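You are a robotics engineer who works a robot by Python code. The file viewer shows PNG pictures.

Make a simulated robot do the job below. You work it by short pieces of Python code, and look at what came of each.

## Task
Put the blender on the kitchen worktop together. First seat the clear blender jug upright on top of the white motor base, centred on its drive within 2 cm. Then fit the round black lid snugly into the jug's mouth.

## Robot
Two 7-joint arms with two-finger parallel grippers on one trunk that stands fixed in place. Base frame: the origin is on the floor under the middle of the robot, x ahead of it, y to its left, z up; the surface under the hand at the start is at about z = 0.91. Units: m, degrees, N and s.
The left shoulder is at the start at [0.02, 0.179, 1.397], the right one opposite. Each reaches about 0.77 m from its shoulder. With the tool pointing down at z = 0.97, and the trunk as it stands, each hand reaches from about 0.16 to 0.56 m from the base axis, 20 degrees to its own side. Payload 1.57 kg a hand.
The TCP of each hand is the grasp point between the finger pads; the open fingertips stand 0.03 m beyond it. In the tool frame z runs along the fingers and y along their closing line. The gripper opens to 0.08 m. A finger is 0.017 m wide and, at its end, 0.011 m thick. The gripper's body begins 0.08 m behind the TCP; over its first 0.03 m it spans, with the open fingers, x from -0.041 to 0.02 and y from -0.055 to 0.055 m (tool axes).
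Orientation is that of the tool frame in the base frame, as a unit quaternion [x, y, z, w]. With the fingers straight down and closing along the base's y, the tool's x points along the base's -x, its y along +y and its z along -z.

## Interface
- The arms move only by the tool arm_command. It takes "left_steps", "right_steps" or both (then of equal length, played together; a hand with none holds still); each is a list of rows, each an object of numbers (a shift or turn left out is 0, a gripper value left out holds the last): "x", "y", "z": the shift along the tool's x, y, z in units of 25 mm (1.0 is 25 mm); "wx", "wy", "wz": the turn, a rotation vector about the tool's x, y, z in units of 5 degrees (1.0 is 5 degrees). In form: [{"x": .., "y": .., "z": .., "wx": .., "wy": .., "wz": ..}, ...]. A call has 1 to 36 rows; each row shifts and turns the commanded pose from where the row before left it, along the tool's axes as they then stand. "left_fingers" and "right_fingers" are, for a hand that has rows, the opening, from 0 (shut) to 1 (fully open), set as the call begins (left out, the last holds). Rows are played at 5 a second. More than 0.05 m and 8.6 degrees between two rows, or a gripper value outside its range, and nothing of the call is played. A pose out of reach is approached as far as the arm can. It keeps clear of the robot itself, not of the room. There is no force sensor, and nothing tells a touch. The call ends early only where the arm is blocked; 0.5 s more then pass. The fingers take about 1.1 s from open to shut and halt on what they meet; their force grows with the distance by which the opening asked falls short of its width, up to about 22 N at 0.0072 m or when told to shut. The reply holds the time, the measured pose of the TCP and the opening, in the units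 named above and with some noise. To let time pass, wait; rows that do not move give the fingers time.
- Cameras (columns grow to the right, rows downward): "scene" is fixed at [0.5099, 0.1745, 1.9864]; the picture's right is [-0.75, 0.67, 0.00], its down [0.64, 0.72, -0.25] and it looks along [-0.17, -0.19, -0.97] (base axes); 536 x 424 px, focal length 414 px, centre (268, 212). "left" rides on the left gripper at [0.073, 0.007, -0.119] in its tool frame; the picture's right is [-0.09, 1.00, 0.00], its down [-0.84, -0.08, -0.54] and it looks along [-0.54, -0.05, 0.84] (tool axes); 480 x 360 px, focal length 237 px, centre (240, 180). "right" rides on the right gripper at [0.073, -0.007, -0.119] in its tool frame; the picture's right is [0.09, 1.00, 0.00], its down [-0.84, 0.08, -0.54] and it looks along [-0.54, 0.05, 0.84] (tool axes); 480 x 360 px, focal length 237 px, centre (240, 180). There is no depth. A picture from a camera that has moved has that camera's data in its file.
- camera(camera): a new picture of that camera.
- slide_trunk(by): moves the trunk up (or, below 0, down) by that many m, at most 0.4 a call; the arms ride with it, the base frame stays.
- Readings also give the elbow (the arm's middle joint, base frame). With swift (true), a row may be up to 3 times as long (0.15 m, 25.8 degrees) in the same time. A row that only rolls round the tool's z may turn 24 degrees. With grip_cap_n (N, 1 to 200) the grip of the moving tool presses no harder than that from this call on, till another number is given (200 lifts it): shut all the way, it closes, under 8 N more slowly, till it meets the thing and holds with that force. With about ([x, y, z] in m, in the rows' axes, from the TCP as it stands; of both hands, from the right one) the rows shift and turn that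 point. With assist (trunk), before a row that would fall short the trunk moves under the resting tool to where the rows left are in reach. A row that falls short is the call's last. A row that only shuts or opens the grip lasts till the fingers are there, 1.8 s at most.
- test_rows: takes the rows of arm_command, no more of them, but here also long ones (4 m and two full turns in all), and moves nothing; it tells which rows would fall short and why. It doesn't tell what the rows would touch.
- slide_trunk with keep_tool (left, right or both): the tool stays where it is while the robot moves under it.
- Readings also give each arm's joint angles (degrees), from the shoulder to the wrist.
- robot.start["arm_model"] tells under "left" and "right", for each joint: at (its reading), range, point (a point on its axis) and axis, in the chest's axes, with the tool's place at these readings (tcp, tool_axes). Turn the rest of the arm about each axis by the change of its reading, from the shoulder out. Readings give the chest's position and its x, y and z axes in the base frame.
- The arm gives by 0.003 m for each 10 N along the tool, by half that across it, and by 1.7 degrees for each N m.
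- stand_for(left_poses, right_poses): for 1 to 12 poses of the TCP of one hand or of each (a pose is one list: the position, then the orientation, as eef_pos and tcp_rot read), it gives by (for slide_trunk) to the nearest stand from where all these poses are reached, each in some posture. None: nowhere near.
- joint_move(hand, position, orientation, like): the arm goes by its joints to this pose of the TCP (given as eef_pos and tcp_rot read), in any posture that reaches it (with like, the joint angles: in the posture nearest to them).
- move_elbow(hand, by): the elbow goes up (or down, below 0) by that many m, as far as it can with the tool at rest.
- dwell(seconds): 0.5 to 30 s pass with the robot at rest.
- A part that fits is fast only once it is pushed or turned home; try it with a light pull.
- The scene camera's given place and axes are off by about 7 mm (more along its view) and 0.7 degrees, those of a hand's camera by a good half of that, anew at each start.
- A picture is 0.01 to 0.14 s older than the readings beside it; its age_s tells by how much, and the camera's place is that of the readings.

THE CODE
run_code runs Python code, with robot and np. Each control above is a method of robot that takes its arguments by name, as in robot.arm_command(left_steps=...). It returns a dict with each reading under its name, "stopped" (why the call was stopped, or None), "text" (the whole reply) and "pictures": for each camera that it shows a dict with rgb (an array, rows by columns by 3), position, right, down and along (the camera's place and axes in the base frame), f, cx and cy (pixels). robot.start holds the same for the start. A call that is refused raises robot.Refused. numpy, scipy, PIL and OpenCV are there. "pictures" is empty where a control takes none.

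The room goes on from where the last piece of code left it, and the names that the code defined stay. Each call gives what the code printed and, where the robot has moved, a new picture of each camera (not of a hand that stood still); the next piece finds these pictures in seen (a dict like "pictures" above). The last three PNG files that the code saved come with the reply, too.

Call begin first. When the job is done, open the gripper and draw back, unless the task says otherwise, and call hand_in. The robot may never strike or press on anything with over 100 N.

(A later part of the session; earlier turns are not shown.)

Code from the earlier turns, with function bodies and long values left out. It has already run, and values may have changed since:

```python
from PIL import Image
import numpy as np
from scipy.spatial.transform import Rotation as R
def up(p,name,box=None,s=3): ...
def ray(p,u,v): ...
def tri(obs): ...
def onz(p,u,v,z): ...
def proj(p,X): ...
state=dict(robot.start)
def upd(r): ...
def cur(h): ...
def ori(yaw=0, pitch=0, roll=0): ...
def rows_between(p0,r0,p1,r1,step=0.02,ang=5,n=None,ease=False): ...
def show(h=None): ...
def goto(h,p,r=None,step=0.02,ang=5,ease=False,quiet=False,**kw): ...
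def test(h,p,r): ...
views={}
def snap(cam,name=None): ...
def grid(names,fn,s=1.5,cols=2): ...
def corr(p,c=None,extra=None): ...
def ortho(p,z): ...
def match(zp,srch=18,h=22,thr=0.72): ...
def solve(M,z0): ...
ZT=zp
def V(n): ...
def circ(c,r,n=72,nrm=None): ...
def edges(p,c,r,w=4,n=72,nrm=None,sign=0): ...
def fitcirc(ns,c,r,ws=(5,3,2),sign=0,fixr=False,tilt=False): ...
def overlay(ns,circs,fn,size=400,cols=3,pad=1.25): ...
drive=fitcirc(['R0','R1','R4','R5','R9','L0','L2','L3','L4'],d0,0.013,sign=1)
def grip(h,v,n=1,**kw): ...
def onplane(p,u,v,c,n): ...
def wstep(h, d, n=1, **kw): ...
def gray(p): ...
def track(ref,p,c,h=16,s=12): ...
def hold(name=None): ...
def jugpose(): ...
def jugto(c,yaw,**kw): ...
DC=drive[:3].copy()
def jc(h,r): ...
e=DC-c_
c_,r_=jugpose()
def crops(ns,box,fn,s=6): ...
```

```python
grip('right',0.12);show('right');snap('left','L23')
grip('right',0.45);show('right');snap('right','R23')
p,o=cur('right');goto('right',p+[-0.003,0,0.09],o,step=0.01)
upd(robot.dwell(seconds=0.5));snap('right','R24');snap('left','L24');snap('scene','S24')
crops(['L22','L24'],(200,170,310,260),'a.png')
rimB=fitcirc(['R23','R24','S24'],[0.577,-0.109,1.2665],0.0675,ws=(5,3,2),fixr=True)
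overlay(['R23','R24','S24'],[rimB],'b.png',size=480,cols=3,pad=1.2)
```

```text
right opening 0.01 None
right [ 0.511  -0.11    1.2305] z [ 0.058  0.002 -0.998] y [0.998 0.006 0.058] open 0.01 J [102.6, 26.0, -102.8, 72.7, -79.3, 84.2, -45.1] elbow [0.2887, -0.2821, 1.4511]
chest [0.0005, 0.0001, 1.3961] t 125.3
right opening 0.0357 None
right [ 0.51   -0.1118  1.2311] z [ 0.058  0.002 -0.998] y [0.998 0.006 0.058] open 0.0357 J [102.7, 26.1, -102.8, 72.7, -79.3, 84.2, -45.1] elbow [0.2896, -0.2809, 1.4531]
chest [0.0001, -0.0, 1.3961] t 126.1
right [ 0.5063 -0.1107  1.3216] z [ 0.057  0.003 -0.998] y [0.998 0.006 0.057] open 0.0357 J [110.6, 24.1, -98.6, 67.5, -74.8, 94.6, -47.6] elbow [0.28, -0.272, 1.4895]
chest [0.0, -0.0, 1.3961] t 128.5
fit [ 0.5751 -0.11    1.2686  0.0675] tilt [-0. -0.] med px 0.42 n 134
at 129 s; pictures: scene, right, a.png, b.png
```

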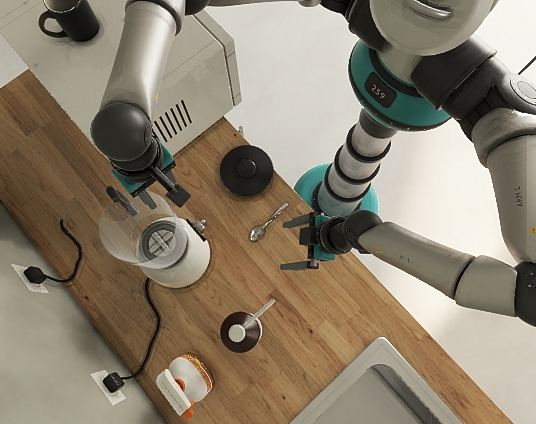

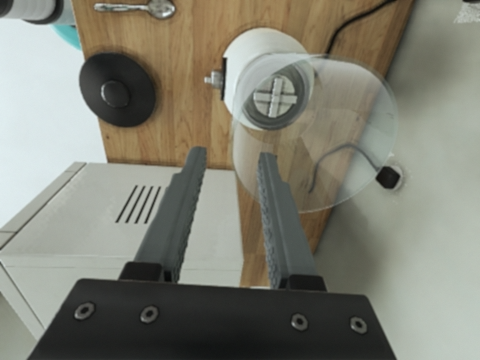

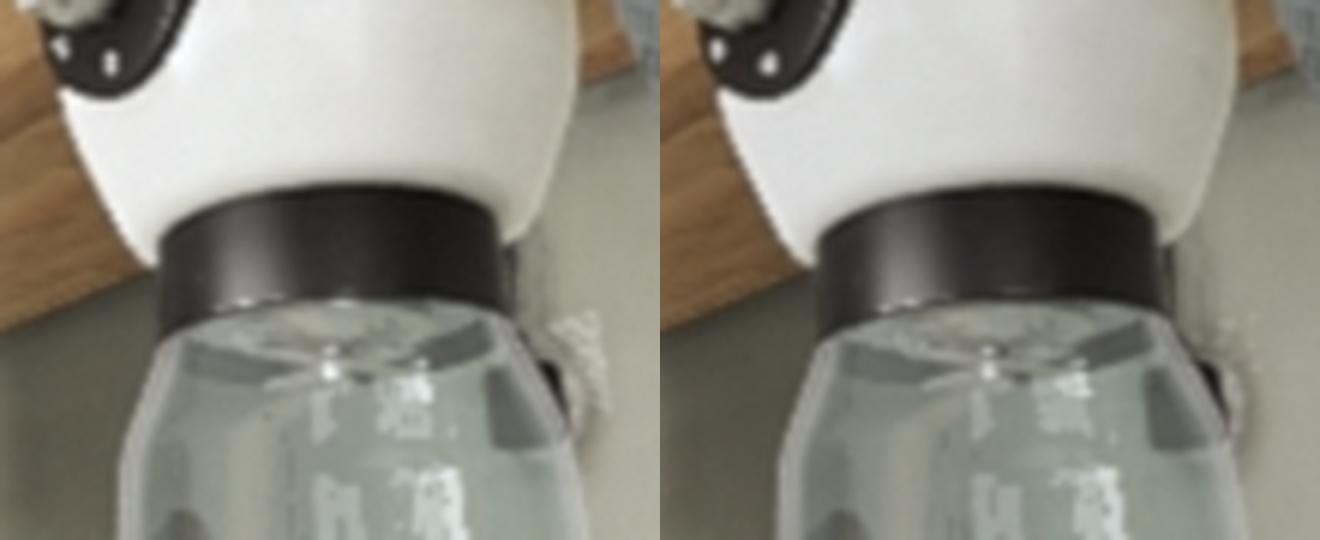

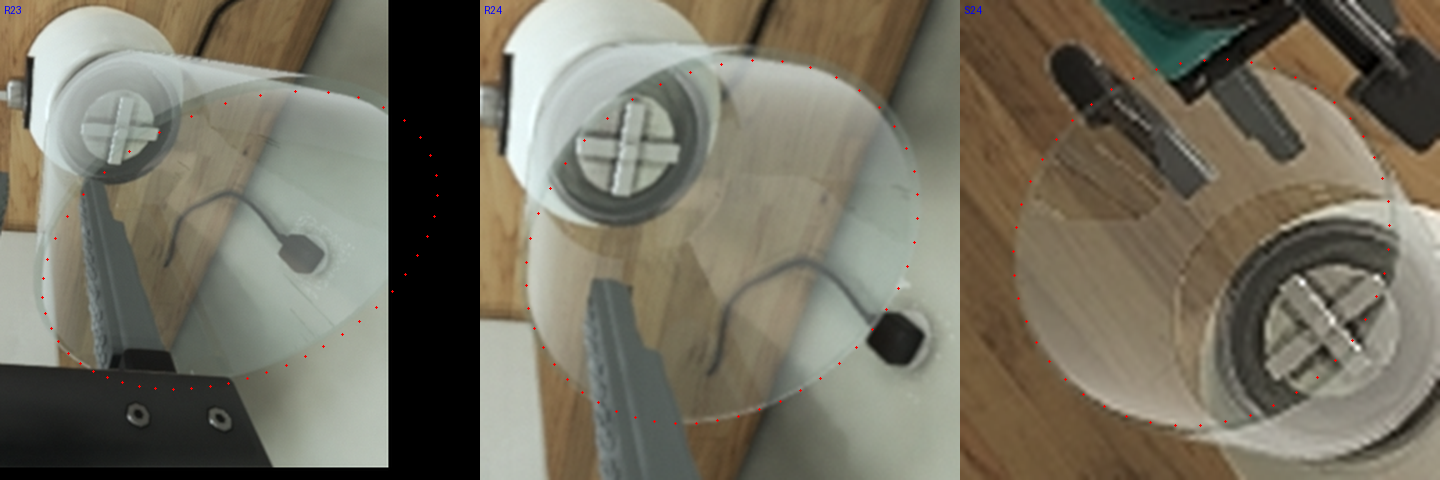

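```python
p,o=cur('right');goto('right',p+[-0.04,0,0.03],o,right_fingers=1.0)
upd(robot.slide_trunk(by=0.07));show()
for nm,p,o in [('R25',[0.53,-0.11,1.40],ori(-45,0)),('R26',[0.53,-0.11,1.39],ori(5,0)),('R27',[0.47,-0.115,1.34],ori(5,15))]:
    test('right',p,o);goto('right',p,o);upd(robot.dwell(seconds=0.5));snap('right',nm)
snap('scene','S27')
rimB=fitcirc(['R24','R25','R26','R27','S27'],rimB[:3],0.0675,ws=(3,2,2))
overlay(['R25','R26','R27','S27'],[rimB],'a.png',size=600,cols=2,pad=1.2)
for pit in [10,15,20]:
    o=ori(5,pit);test('right',np.array([0.575,-0.11,1.28])-o.apply([0,0,0.03]),o)
LC=np.array([0.2905,-0.1655])
overlay(['R8'],[np.r_[LC,0.9335,0.072],np.r_[LC,0.9235,0.073],np.r_[LC,ZT,0.064],np.r_[LC,0.9465,0.0235],np.r_[LC,0.9345,0.0245]],'b.png',size=1100,cols=1,pad=1.05)
```

```text
right [ 0.4662 -0.1104  1.3525] z [ 0.062  0.003 -0.998] y [0.998 0.003 0.062] open 0.08 J [116.5, 28.8, -98.8, 78.5, -70.7, 96.3, -41.0] elbow [0.2636, -0.2945, 1.5139]
chest [0.0008, -0.0011, 1.3959] t 130.1
left [0.3685 0.0892 1.1996] z [ 0.375 -0.375 -0.848] y [0.71  0.704 0.002] open 0.0803 J [-65.1, 134.1, 39.0, 131.1, 46.9, -32.2, 60.7] elbow [0.226, 0.3763, 1.5386]
right [ 0.4671 -0.1112  1.4221] z [ 0.059  0.003 -0.998] y [0.998 0.006 0.059] open 0.08 J [116.5, 28.7, -99.2, 78.3, -70.6, 96.2, -41.2] elbow [0.2624, -0.2925, 1.5845]
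chest [-0.0003, -0.0, 1.4661] t 132.1
every row is in reach
right [ 0.5276 -0.1091  1.4015] z [-0.001 -0.002 -1.   ] y [ 0.706  0.708 -0.002] open 0.08 J [108.6, 15.6, -96.8, 48.6, -75.4, 100.6, -102.0] elbow [0.2931, -0.2329, 1.5562]
chest [-0.0002, -0.0, 1.4661] t 134.3
every row is in reach
right [ 0.5326 -0.1094  1.3867] z [ 0.    -0.002 -1.   ] y [-0.084  0.996 -0.002] open 0.08 J [106.1, 15.9, -94.1, 48.7, -78.5, 100.5, -151.5] elbow [0.2962, -0.2305, 1.546]
chest [-0.0002, 0.0001, 1.4661] t 137.1
every row is in reach
right [ 0.4694 -0.1148  1.3424] z [ 0.255  0.017 -0.967] y [-0.086  0.996 -0.005] open 0.08 J [106.1, 38.5, -96.9, 99.1, -89.6, 83.0, -124.4] elbow [0.2556, -0.3379, 1.535]
chest [-0.0005, -0.0001, 1.4685] t 138.8
fit [ 0.576  -0.1104  1.2652  0.0677] tilt [-0. -0.] med px 0.57 n 281
every row is in reach
every row is in reach
every row is in reach
at 139 s; pictures: scene, right, left, a.png, b.png
```

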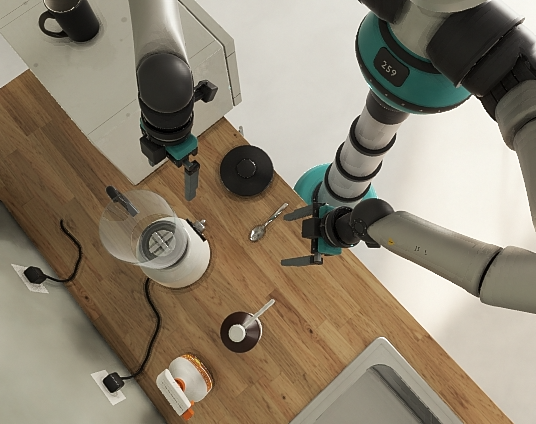

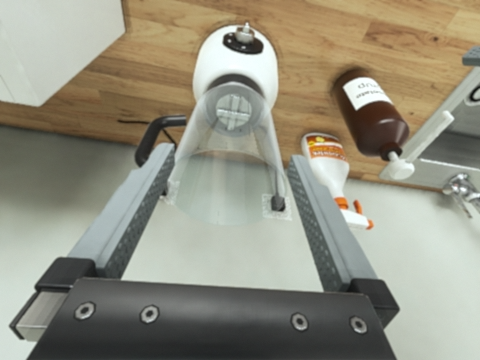

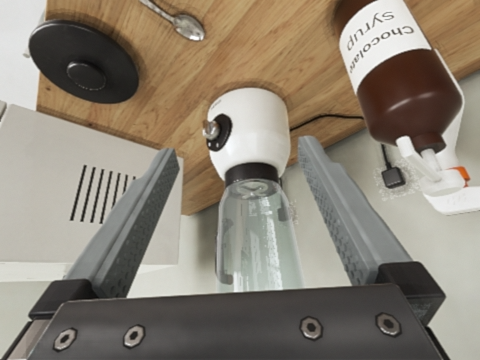

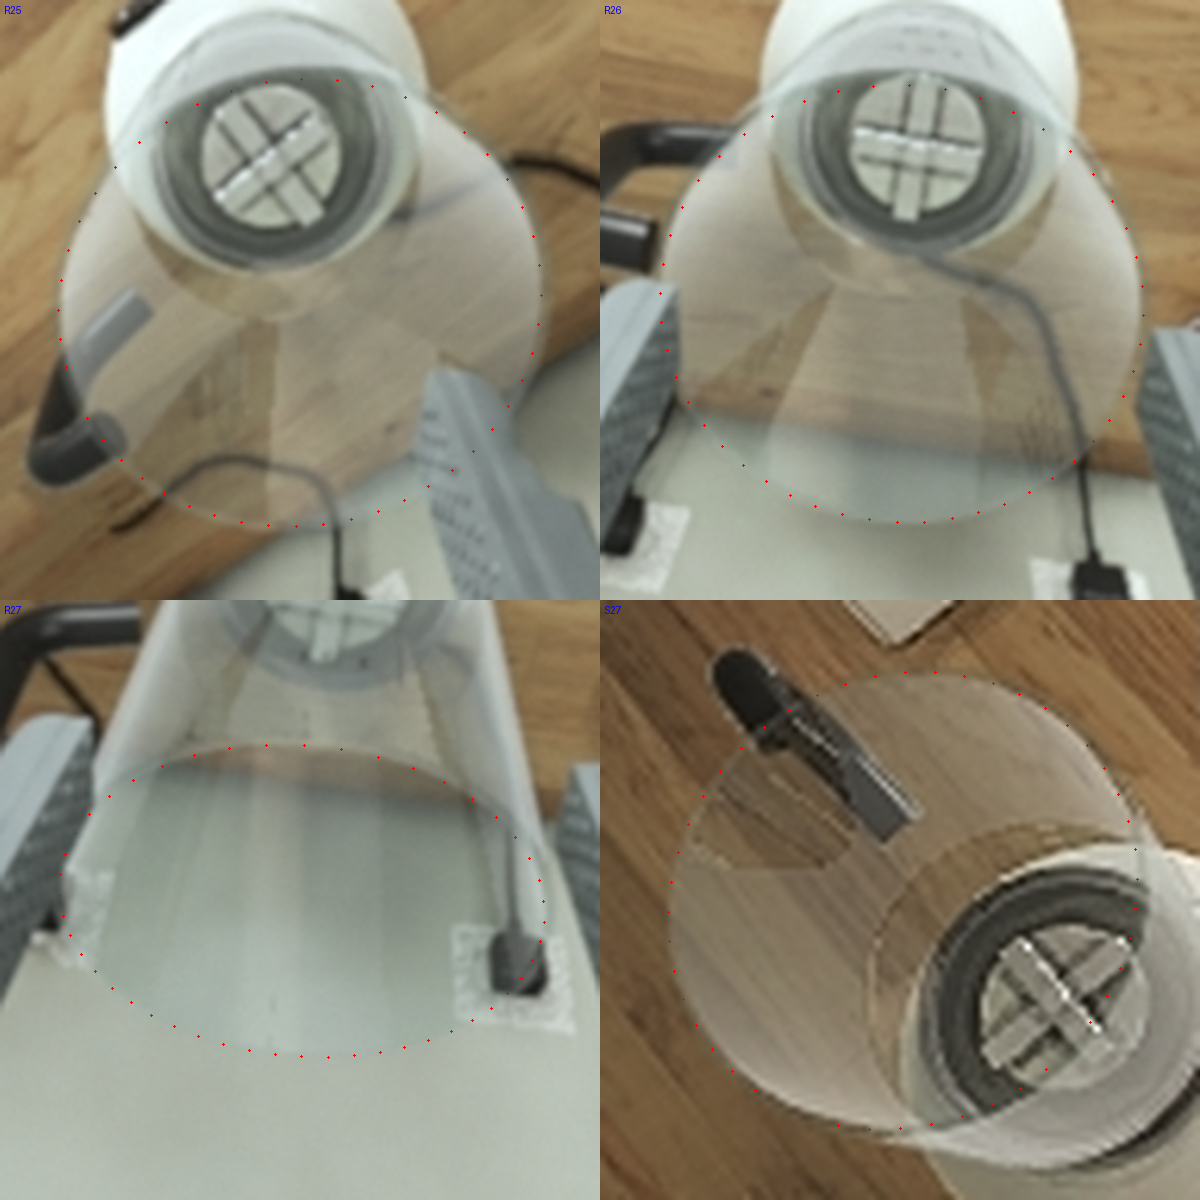

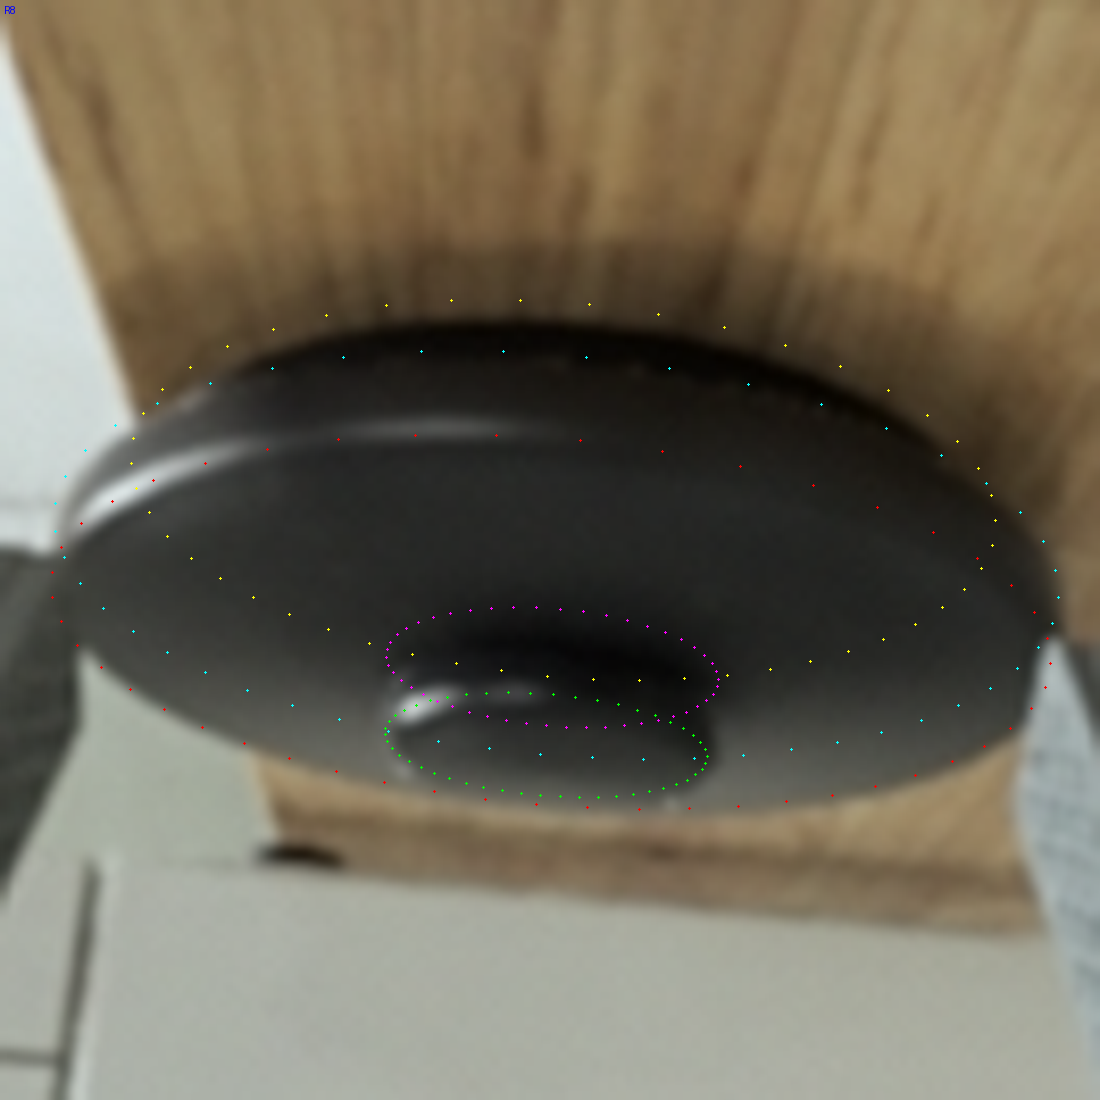

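```python
PIT=12
ol=ori(-60,PIT);zl=ol.apply([0,0,1])
def tipto(c,o): return np.array(c)-o.apply([0,0,0.03])
goto('right',[0.36,-0.14,1.30],ori(-30,PIT))
test('right',tipto(np.r_[LC,0.938],ol),ol)
goto('right',tipto(np.r_[LC,1.08],ol),ol,right_fingers=0.85)
goto('right',tipto(np.r_[LC,0.975],ol),ol)
upd(robot.dwell(seconds=0.5));snap('right','R28');snap('left','L28')
lid2=fitcirc(['R28','L28'],np.r_[LC,0.9335],0.0724,ws=(3,2),sign=1,fixr=True)
overlay(['R28','L28'],[np.r_[LC,0.9335,0.072],np.r_[LC,0.9465,0.0235]],'a.png',size=700,cols=2,pad=1.2)
```

```text
right [ 0.3595 -0.1415  1.2987] z [ 0.188 -0.098 -0.977] y [0.502 0.865 0.01 ] open 0.08 J [107.7, 47.4, -101.5, 125.1, -91.2, 87.6, -73.1] elbow [0.2279, -0.3769, 1.5236]
chest [-0.0002, -0.0008, 1.4628] t 141.4
every row is in reach
right [ 0.2872 -0.1626  1.1098] z [ 0.106 -0.19  -0.976] y [ 0.865  0.502 -0.003] open 0.0681 J [84.7, 45.6, -117.6, 130.1, -120.3, 80.1, -28.7] elbow [0.2423, -0.3698, 1.4184]
chest [0.0004, 0.0, 1.4538] t 143.9
right [ 0.289  -0.1569  1.0046] z [ 0.103 -0.176 -0.979] y [0.865 0.503 0.   ] open 0.0681 J [69.0, 38.3, -121.2, 112.1, -133.2, 69.1, -28.2] elbow [0.2401, -0.3455, 1.3641]
chest [-0.0005, -0.0003, 1.4639] t 145.4
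fit [ 0.2905 -0.1658  0.9319  0.0724] tilt [0. 0.] med px 0.29 n 122
at 146 s; pictures: scene, right, a.png
```

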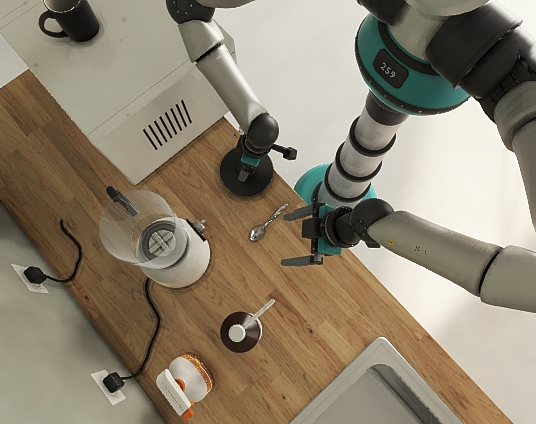

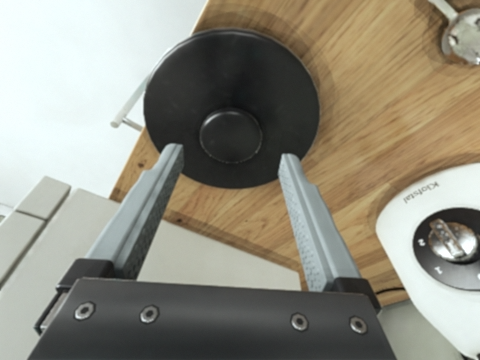

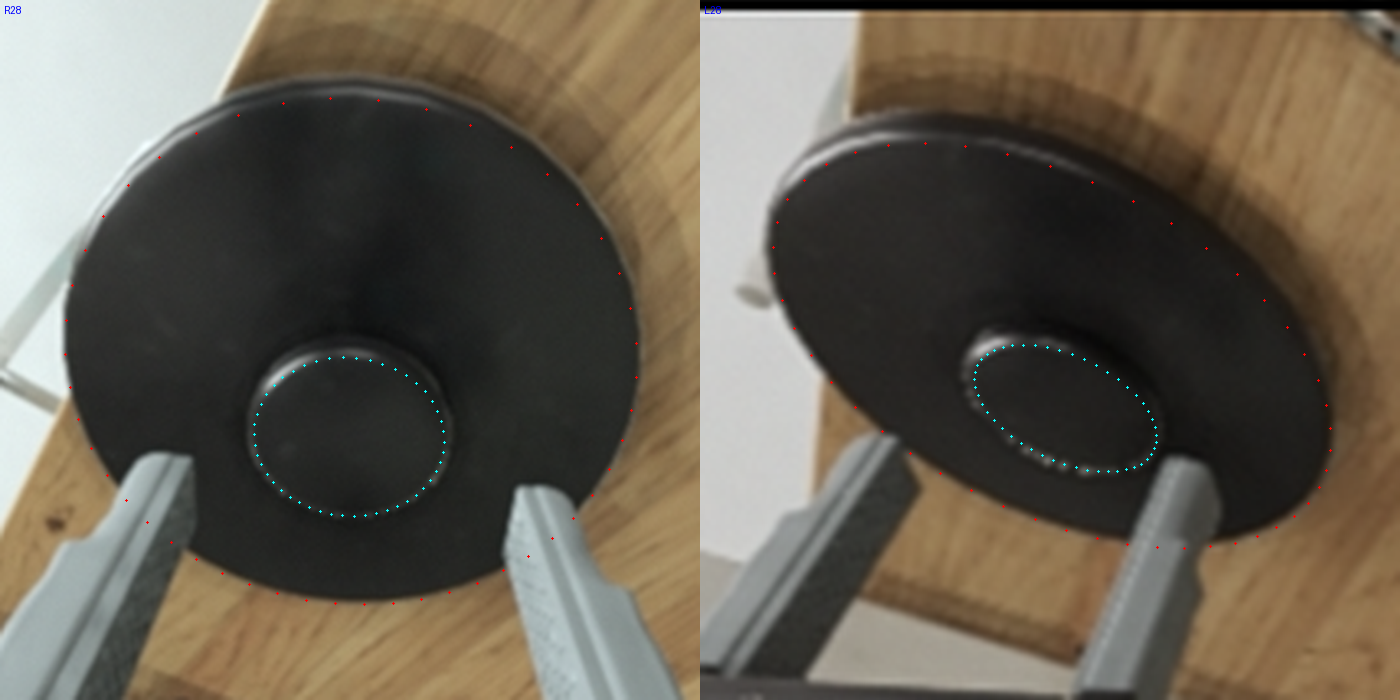

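```python
def tip():
    p,o=cur('right');return (p+o.apply([0,0,0.03])).round(4)
goto('right',tipto(np.r_[LC,0.952],ol),ol,step=0.008,quiet=True);print(tip())
goto('right',tipto(np.r_[LC,0.943],ol),ol,step=0.005,quiet=True);upd(robot.dwell(seconds=0.5));print(tip())
for i in range(5):
    z0=tip()[2];wstep('right',[0,0,-0.0015]);print(i,tip(),cur('right')[1].apply([0,0,1]).round(3))
    if tip()[2]<0.9372: break
snap('right','R29');snap('left','L29')
overlay(['R29','L29'],[np.r_[LC,0.9335,0.072],np.r_[LC,0.9465,0.0235]],'a.png',size=700,cols=2,pad=1.1)
```

```text
[ 0.2875 -0.1659  0.9502]
[ 0.2918 -0.1657  0.9431]
0 [ 0.2913 -0.1661  0.9421] [ 0.105 -0.183 -0.977]
1 [ 0.291  -0.1652  0.9408] [ 0.105 -0.183 -0.977]
2 [ 0.2907 -0.1654  0.938 ] [ 0.105 -0.183 -0.977]
3 [ 0.2929 -0.1656  0.9374] [ 0.105 -0.183 -0.977]
4 [ 0.2919 -0.1643  0.937 ] [ 0.105 -0.183 -0.977]
at 151 s; pictures: scene, right, a.png
```

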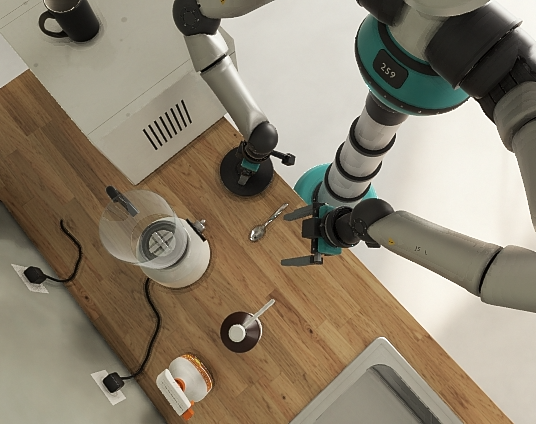

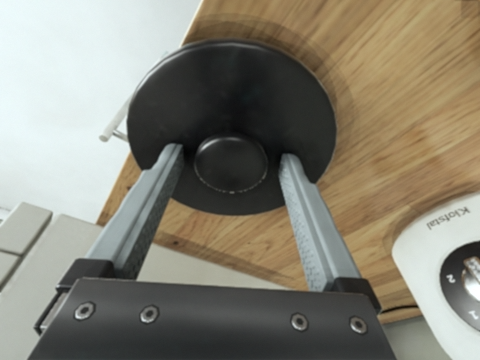

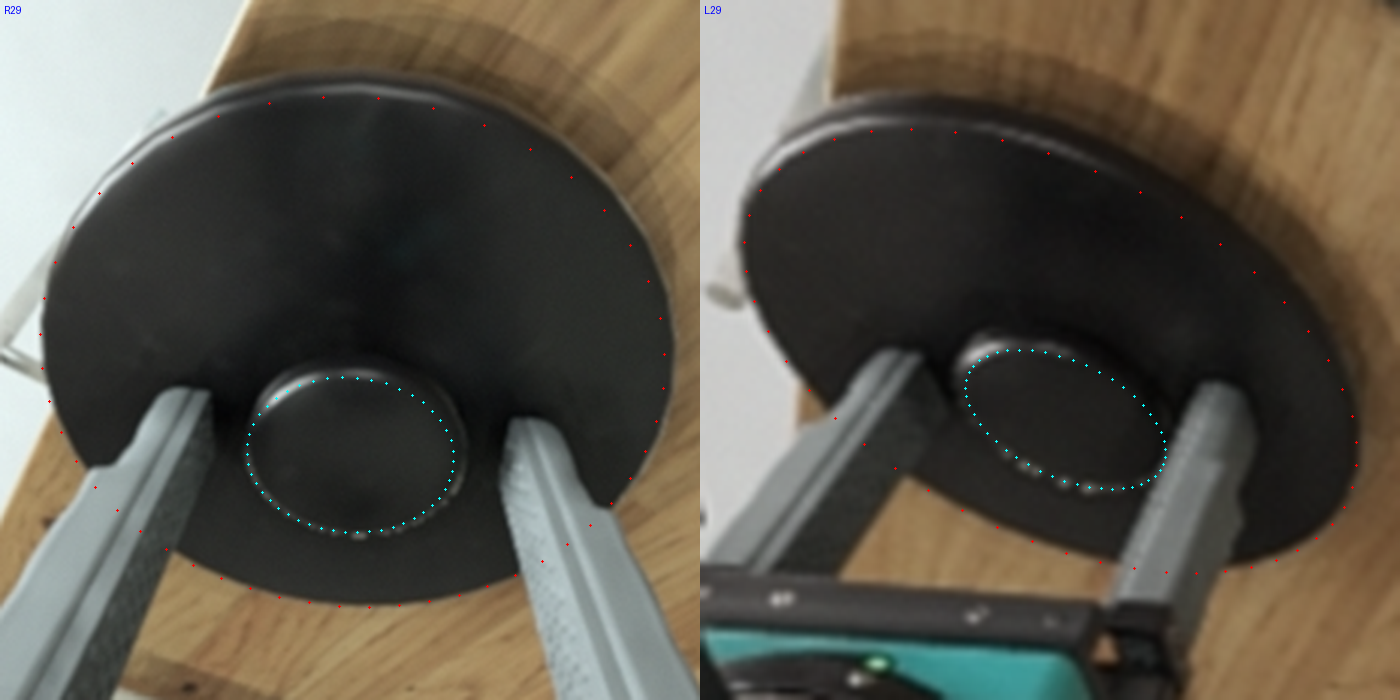

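```python
grip('right',0.68);print(tip())
grip('right',0.0,grip_cap_n=200);upd(robot.dwell(seconds=0.5));print(tip(),state['right_opening']);snap('right','R30');snap('left','L30')
lid3=fitcirc(['R30','L30'],np.r_[LC,0.9325],0.0724,ws=(3,2),sign=1,fixr=True)
wstep('right',[0,0,0.012],6);upd(robot.dwell(seconds=1));print(tip(),state['right_opening']);snap('right','R31');snap('left','L31')
print(track(views['R30'],views['R31'],(231,160),h=34,s=8))
grid(['R30','R31','L30','L31'],'a.png')
```

```text
right opening 0.0541 None
[ 0.2934 -0.1668  0.9374]
right opening 0.0506 None
[ 0.2934 -0.1669  0.9375] 0.0506
fit [ 0.291  -0.1643  0.9335  0.0724] tilt [-0. -0.] med px 0.49 n 127
[ 0.2924 -0.1657  0.9491] 0.0506
[-0.02 -0.01  1.  ]
at 156 s; pictures: scene, right, a.png
```

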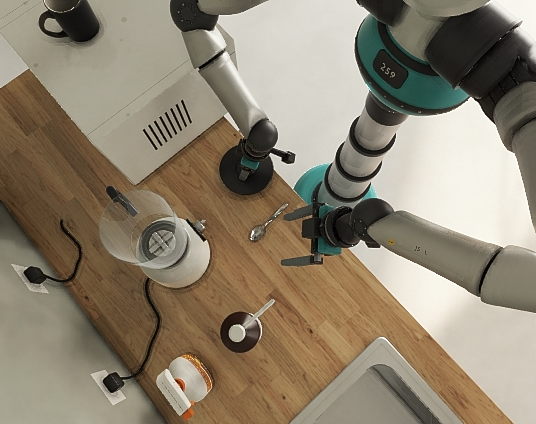

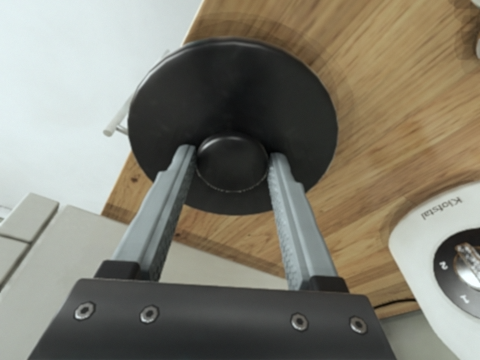

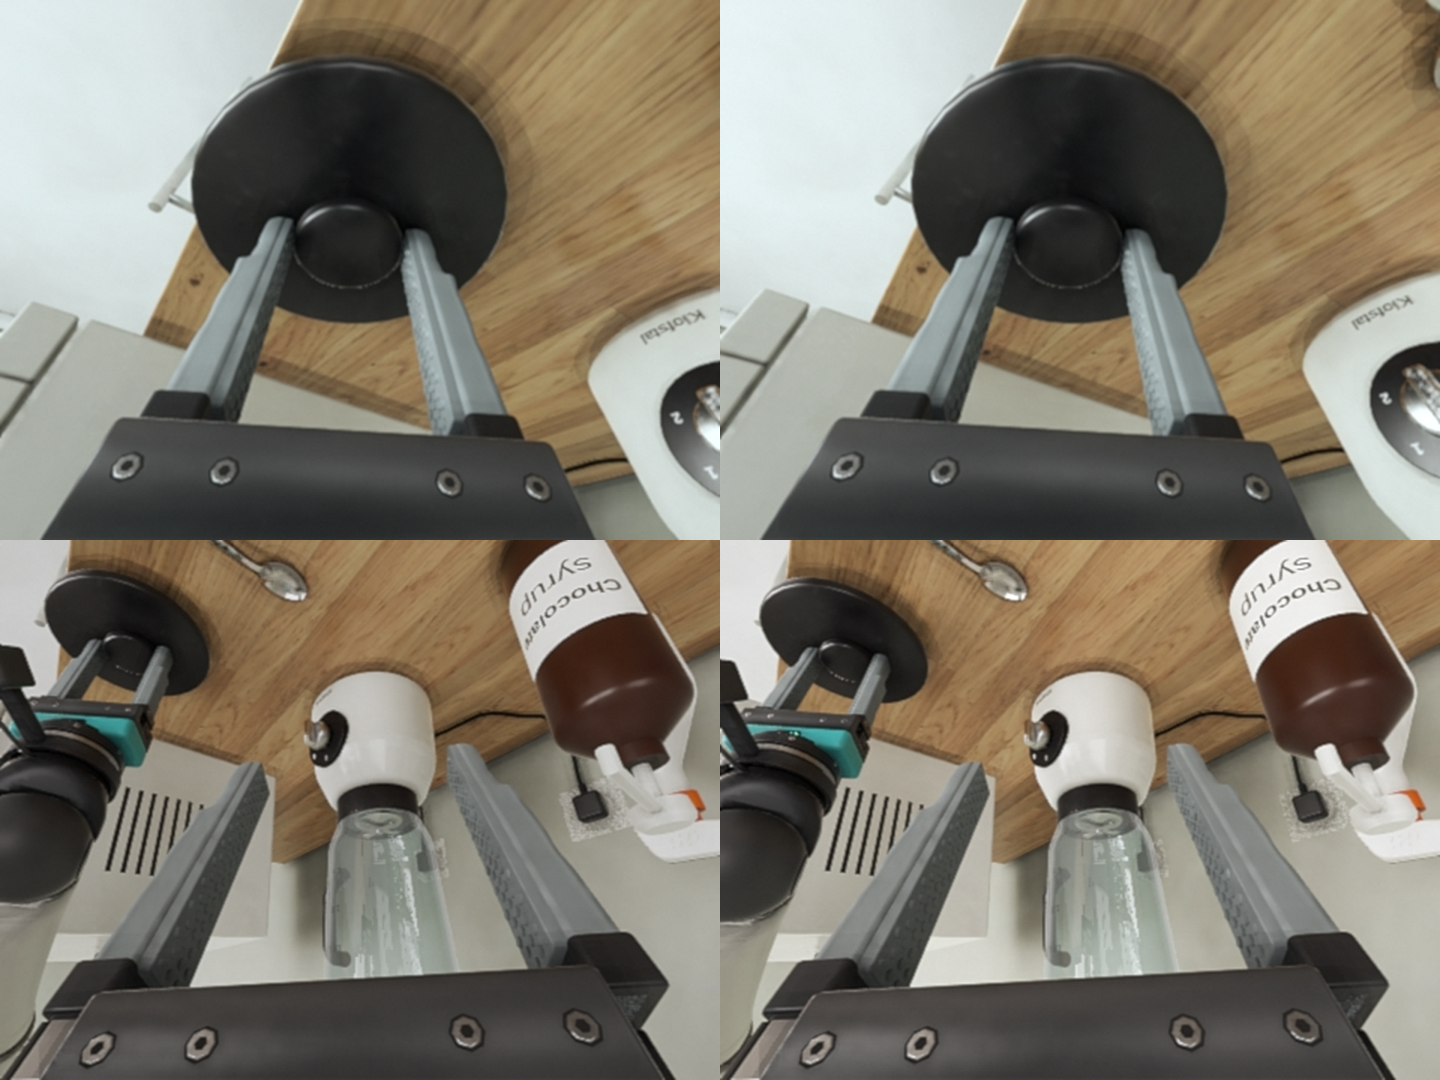

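```python
p1,o1=views['R30']['tcp']
L_t=o1.inv().apply(np.array([0.291,-0.1652,ZT])-p1);LR_t=o1.inv()
def lidpose():
    p,o=cur('right');return p+o.apply(L_t),o*LR_t
def lidshow():
    c_,r_=lidpose();print('lid',c_.round(4),'up',r_.apply([0,0,1]).round(4),'open',state['right_opening'],'t',state['clock'])
def lidto(c,yaw,**kw):
    o=R.from_euler('z',yaw,degrees=True)*LR_t.inv();p=np.array(c)-o.apply(L_t)
    p0,r0=cur('right');t=robot.test_rows(right_steps=rows_between(p0,r0,p,o,0.04,8))['text']
    if 'every row' not in t: print(t);return False
    goto('right',p,o,quiet=True,**kw);lidshow();return True
for p,o in [([0.45,0.08,1.27],ori(-56,45)),([0.47,0.10,1.29],ori(-62,45)),([0.44,0.12,1.27],ori(-58,42))]: test('left',p,o)
lidto([0.32,-0.14,1.06],10,step=0.015,ease=True)
lidto([0.39,-0.14,1.30],62,step=0.015,ease=True)
show('right')
snap('right','R32');print(track(views['R30'],views['R32'],(231,160),h=34,s=8))
```

```text
every row is in reach
every row is in reach
every row is in reach
lid [ 0.3202 -0.1409  1.0602] up [ 0.0019 -0.0023  1.    ] open 0.0506 t 159.1
lid [ 0.3887 -0.1402  1.2989] up [ 3.e-04 -3.e-03  1.e+00] open 0.0506 t 164.7
right [ 0.385  -0.1393  1.3543] z [ 0.211  0.008 -0.977] y [-0.023  1.     0.004] open 0.0506 J [113.0, 48.8, -98.3, 118.0, -83.4, 86.2, -112.9] elbow [0.2179, -0.3791, 1.5458]
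chest [0.0005, -0.0002, 1.4684] t 164.7
[ 0.44 -0.44  0.38]
at 165 s; pictures: scene, right
```

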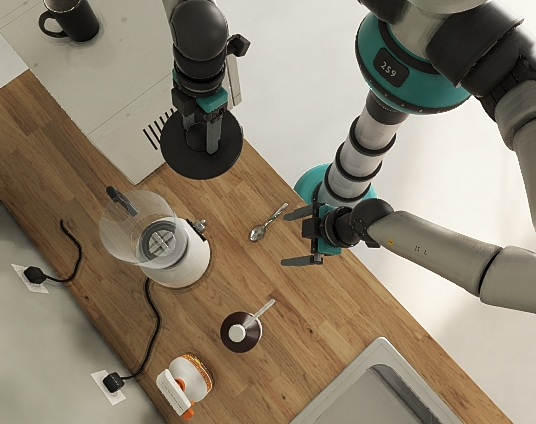

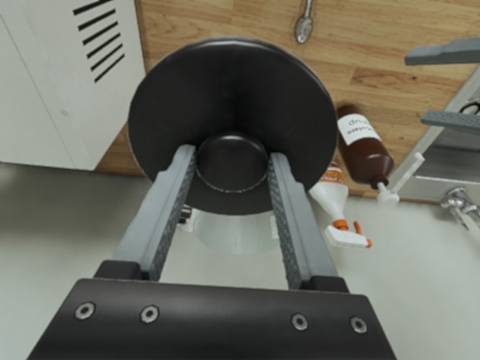

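```python
goto('left',[0.37,0.10,1.28],ori(-55,38))
goto('left',[0.49,0.06,1.27],ori(-63,48))
upd(robot.dwell(seconds=0.5));snap('left','L33')
MC=np.array([0.576,-0.1104,1.2662])
lidto([0.48,-0.115,1.29],64,step=0.012,ease=True)
lidto(MC+[0,0,0.016],64,step=0.01,ease=True)
upd(robot.dwell(seconds=0.5));lidshow();show('right');snap('left','L34');snap('right','R34');snap('scene','S34')
def lc(h,r):
    c_,r_=lidpose();n=r_.apply([0,0,1]);return np.r_[c_+n*h,r,-n[1],n[0]]
overlay(['L34','L33'],[np.r_[MC,0.070],lc(0,0.061),lc(0.013,0.073),lc(0.0225,0.072)],'a.png',size=750,cols=2,pad=1.2)
overlay(['S34','R34'],[np.r_[MC,0.070],lc(0.0215,0.0724)],'b.png',size=600,cols=2,pad=1.2)
```

```text
left [0.3704 0.1007 1.279 ] z [ 0.352 -0.503 -0.79 ] y [ 0.815  0.579 -0.005] open 0.0803 J [-38.5, 136.4, 20.8, 132.3, 80.2, -10.9, 27.6] elbow [0.1761, 0.3717, 1.623]
chest [0.0004, 0.0, 1.4683] t 166.2
left [0.4914 0.0576 1.2713] z [ 0.334 -0.668 -0.665] y [0.895 0.447 0.   ] open 0.0803 J [-67.7, 138.7, 46.5, 99.7, 145.0, -17.0, -50.2] elbow [0.2426, 0.3553, 1.5395]
chest [-0.0018, -0.0003, 1.468] t 168.1
lid [ 0.4829 -0.1127  1.2891] up [1.0e-04 3.7e-03 1.0e+00] open 0.0506 t 171.3
lid [ 0.5754 -0.1115  1.2843] up [-0.0018  0.0036  1.    ] open 0.0506 t 174.6
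lid [ 0.5753 -0.1114  1.2845] up [-0.0018  0.0036  1.    ] open 0.0506 t 175.1
right [ 0.5714 -0.1103  1.3399] z [ 0.212  0.011 -0.977] y [-0.066  0.998 -0.003] open 0.0506 J [102.0, 20.4, -97.3, 58.5, -85.9, 83.2, -145.9] elbow [0.2983, -0.2531, 1.524]
chest [-0.0016, -0.0005, 1.468] t 175.1
at 175 s; pictures: scene, right, left, a.png, b.png
```

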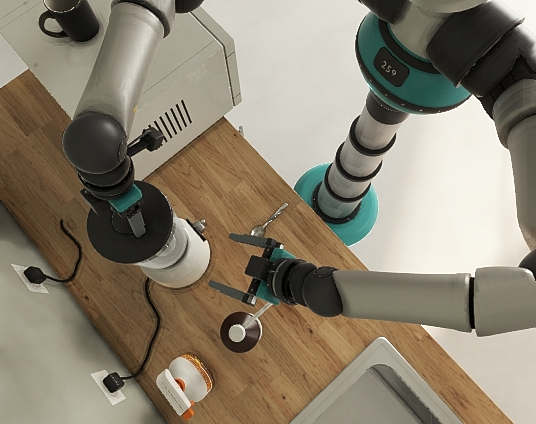

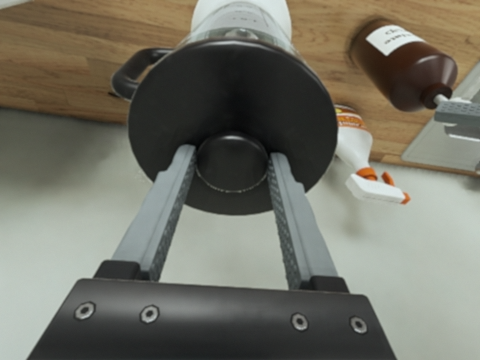

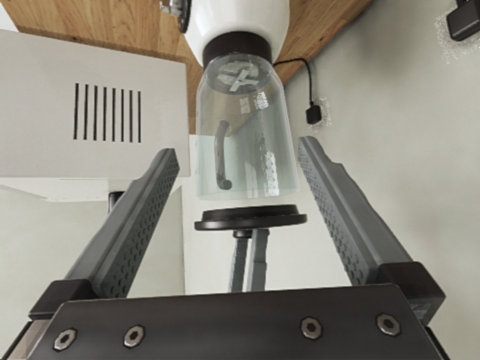

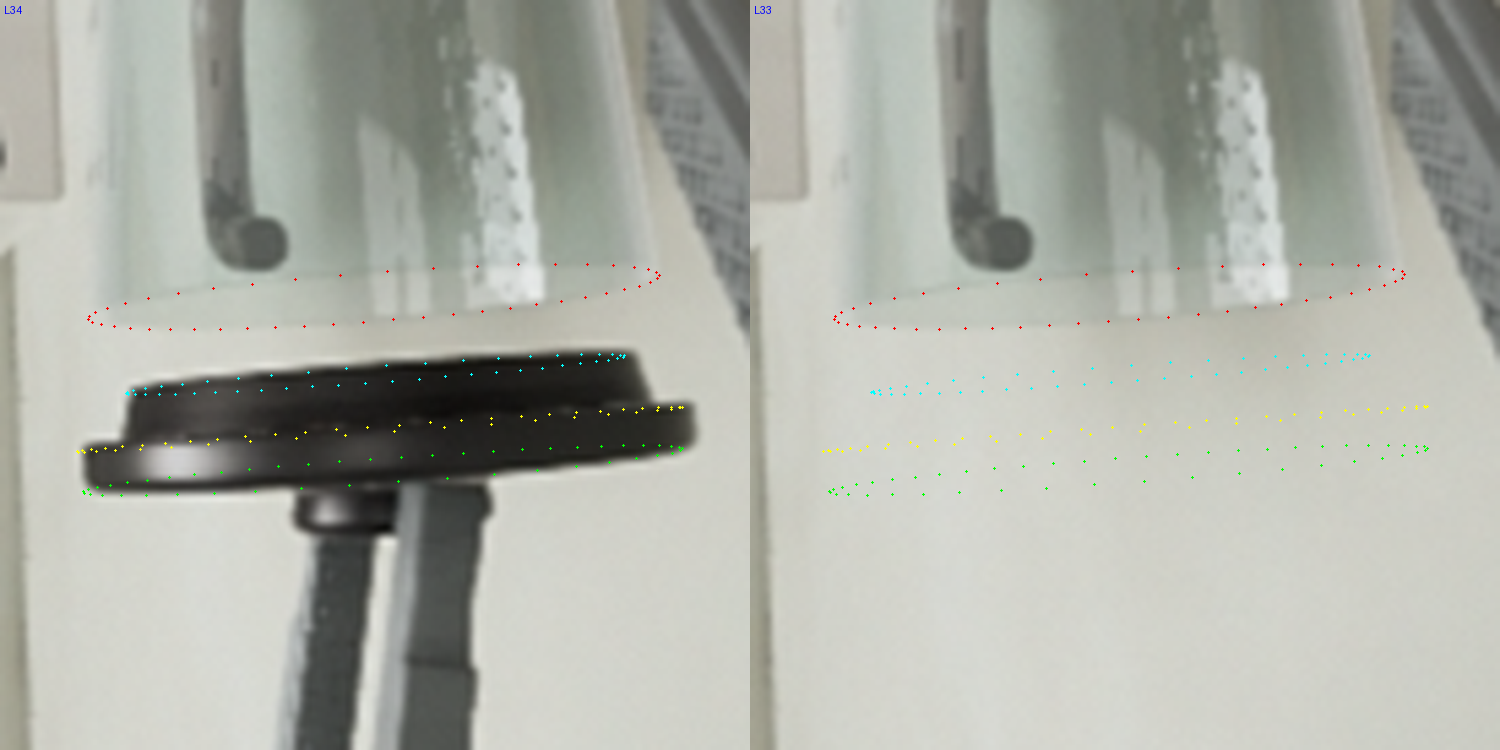

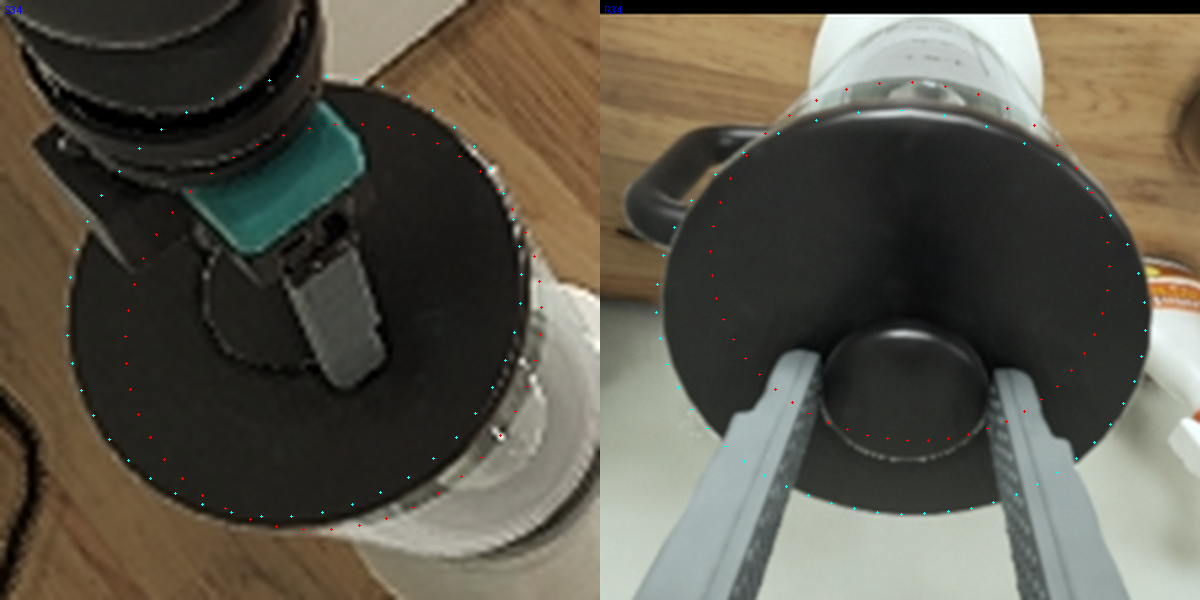

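```python
tgt=np.array([0.575,-0.1112])
def lstep(z,n):
    c_,_=lidpose();wstep('right',[tgt[0]-c_[0],tgt[1]-c_[1],z-c_[2]],n);upd(robot.dwell(seconds=0.5));lidshow()
lstep(MC[2]+0.004,5);snap('left','L35')
lstep(MC[2]-0.005,5);snap('left','L36')
crops(['L35','L36'],(185,170,315,245),'a.png',s=6)
```

```text
lid [ 0.5735 -0.1119  1.2691] up [ 0.0043 -0.0024  1.    ] open 0.0506 t 177.0
lid [ 0.5743 -0.111   1.2614] up [ 0.0043 -0.0024  1.    ] open 0.0506 t 178.7
at 179 s; pictures: scene, right, a.png
```

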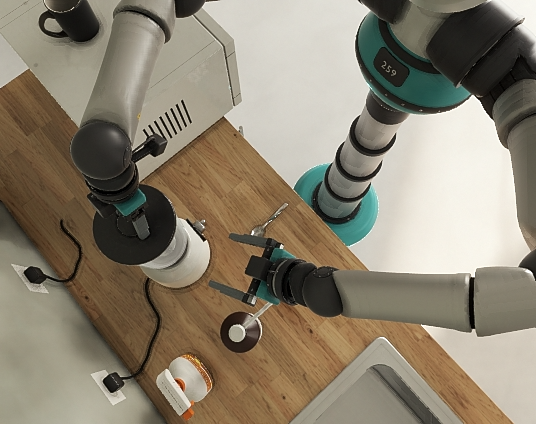

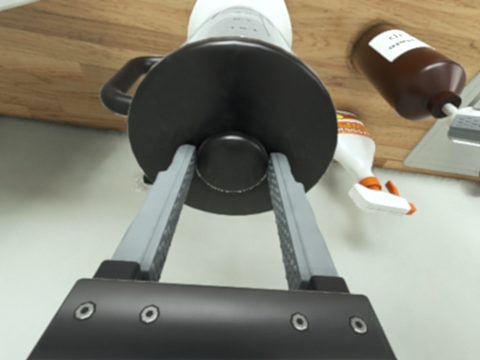

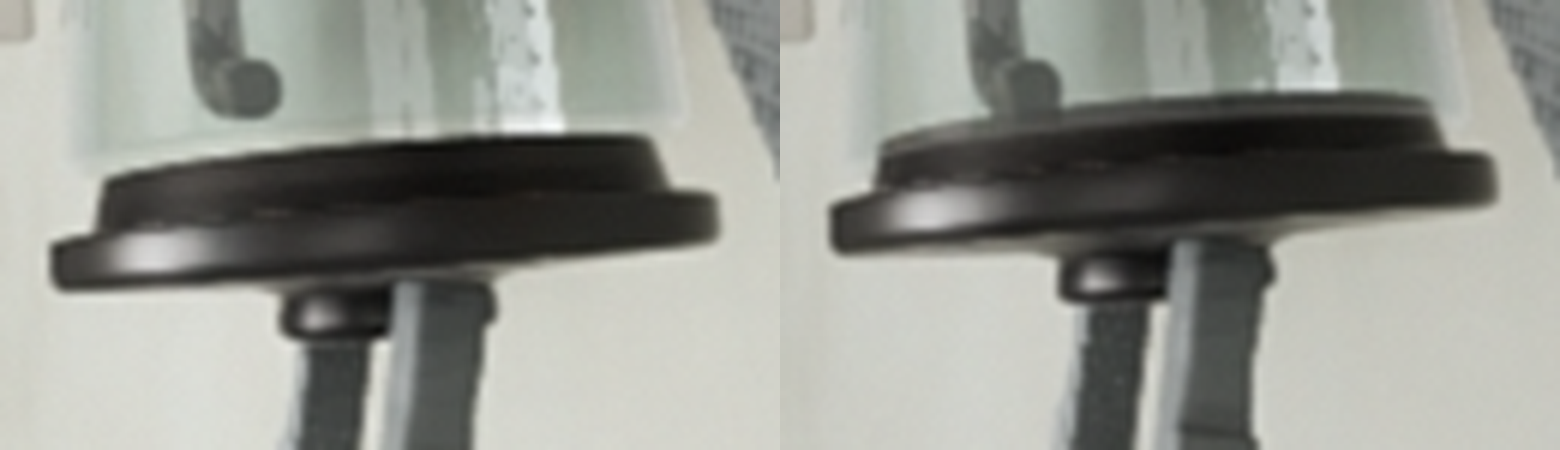

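```python
zc=lidpose()[0][2]
for i in range(10):
    wstep('right',[0,0,-0.0015]);zc-=0.0015
    c_,r_=lidpose();print(i,'cmd',round(zc,4),c_.round(4),r_.apply([0,0,1]).round(4),state['right_opening'])
    if c_[2]-zc>0.007: break
upd(robot.dwell(seconds=0.5));lidshow();snap('left','L37');snap('right','R37')
crops(['L36','L37'],(185,170,315,245),'a.png',s=6)
```

```text
0 cmd 1.2599 [ 0.5755 -0.1099  1.2616] [ 0.0043 -0.0021  1.    ] 0.0506
1 cmd 1.2584 [ 0.5758 -0.111   1.2592] [ 0.0043 -0.0024  1.    ] 0.0506
2 cmd 1.2569 [ 0.5746 -0.1115  1.2582] [ 0.0043 -0.0024  1.    ] 0.0506
3 cmd 1.2554 [ 0.5753 -0.1115  1.2554] [ 0.0043 -0.0024  1.    ] 0.0506
4 cmd 1.2539 [ 0.5754 -0.1114  1.2547] [ 0.0043 -0.0024  1.    ] 0.0506
5 cmd 1.2524 [ 0.5762 -0.111   1.2539] [ 2.3e-03 -2.0e-04  1.0e+00] 0.0506
6 cmd 1.2509 [ 0.5762 -0.111   1.2539] [ 2.3e-03 -2.0e-04  1.0e+00] 0.0506
7 cmd 1.2494 [ 0.5762 -0.111   1.2539] [ 2.3e-03 -2.0e-04  1.0e+00] 0.0506
8 cmd 1.2479 [ 0.5762 -0.111   1.2539] [ 2.3e-03 -2.0e-04  1.0e+00] 0.0506
9 cmd 1.2464 [ 0.5761 -0.111   1.2539] [ 2.3e-03 -2.0e-04  1.0e+00] 0.0506
lid [ 0.5764 -0.111   1.2539] up [-0.0038  0.0016  1.    ] open 0.0506 t 183.9
at 184 s; pictures: scene, right, a.png
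```

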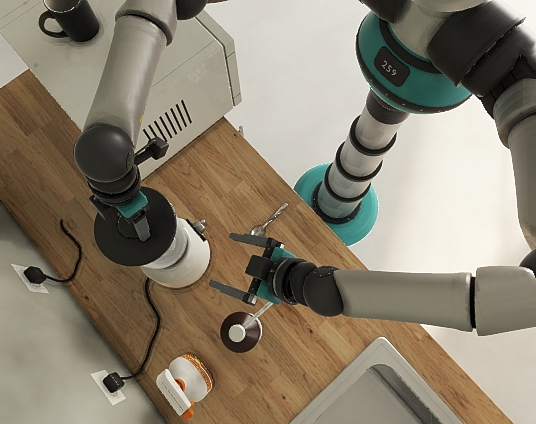

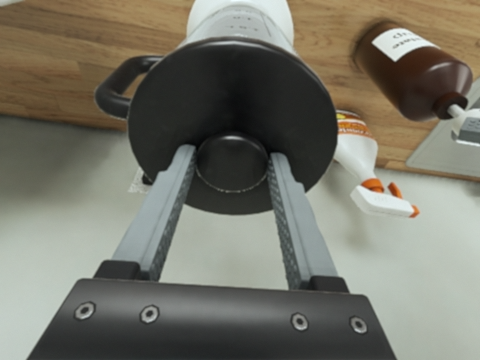

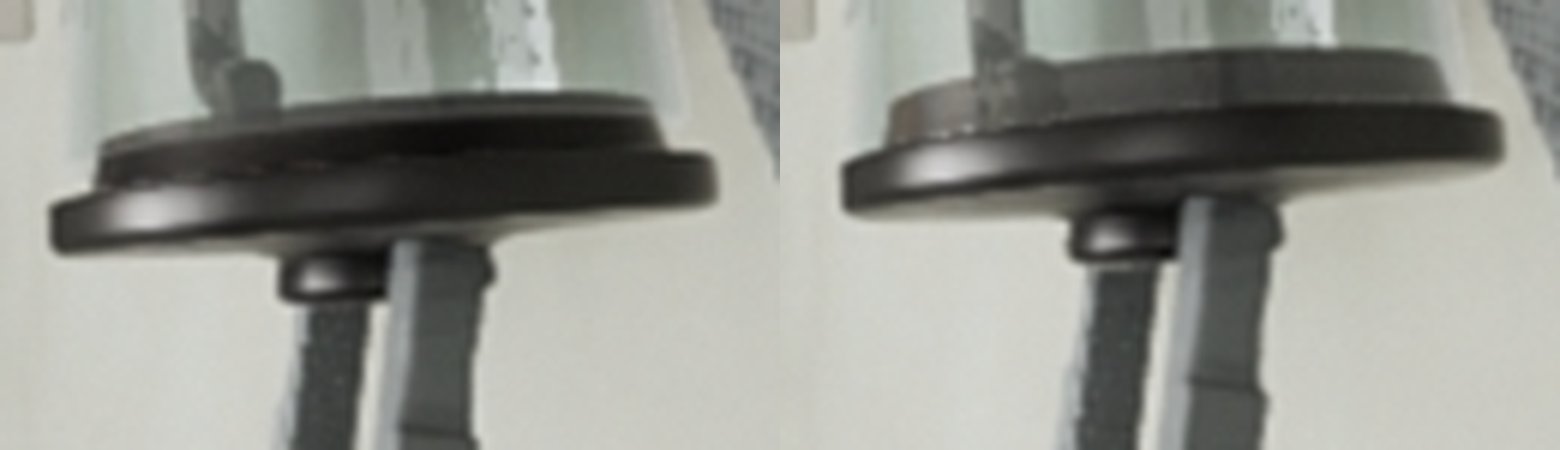

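```python
def lidmove():
    p=snap('left');return track(views['L37'],p,(203,201),h=8,s=5),track(views['L37'],p,(298,193),h=8,s=5),track(views['L37'],p,(238,45),h=20,s=5)
wstep('right',[0,0,-0.003],2);zc-=0.003;upd(robot.dwell(seconds=1));lidshow();print(round(zc,4),lidmove())
wstep('right',[0,0,0.008],4);zc+=0.008;lidshow();print(round(zc,4),lidmove())
for i in range(4):
    wstep('right',[0,0,0.0012]);zc+=0.0012;upd(robot.dwell(seconds=0.5));lidshow();m=lidmove();print(round(zc,4),m)
    if m[0][1]+m[1][1]>1.4: break
```

```text
lid [ 0.5765 -0.1108  1.2538] up [-0.0058 -0.0023  1.    ] open 0.0506 t 185.6
1.2434 (array([ 0.29, -0.08,  0.99]), array([ 0.31, -0.19,  1.  ]), array([ 0.14, -0.04,  1.  ]))
lid [ 0.5765 -0.111   1.2539] up [-0.0036 -0.0022  1.    ] open 0.0506 t 186.7
1.2514 (array([-0.18,  0.19,  0.99]), array([-0.62,  0.25,  0.99]), array([-0.22,  0.09,  1.  ]))
lid [ 0.5764 -0.111   1.2539] up [-0.0036 -0.0022  1.    ] open 0.0506 t 187.5
1.2526 (array([-0.31,  0.11,  0.99]), array([-0.56,  0.14,  0.99]), array([-0.35, -0.06,  1.  ]))
lid [ 0.5762 -0.111   1.2544] up [ 2.3e-03 -2.0e-04  1.0e+00] open 0.0506 t 188.4
1.2538 (array([-0.69,  1.18,  0.99]), array([-0.47,  0.74,  0.99]), array([-0.42,  0.04,  1.  ]))
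at 188 s; pictures: scene
```

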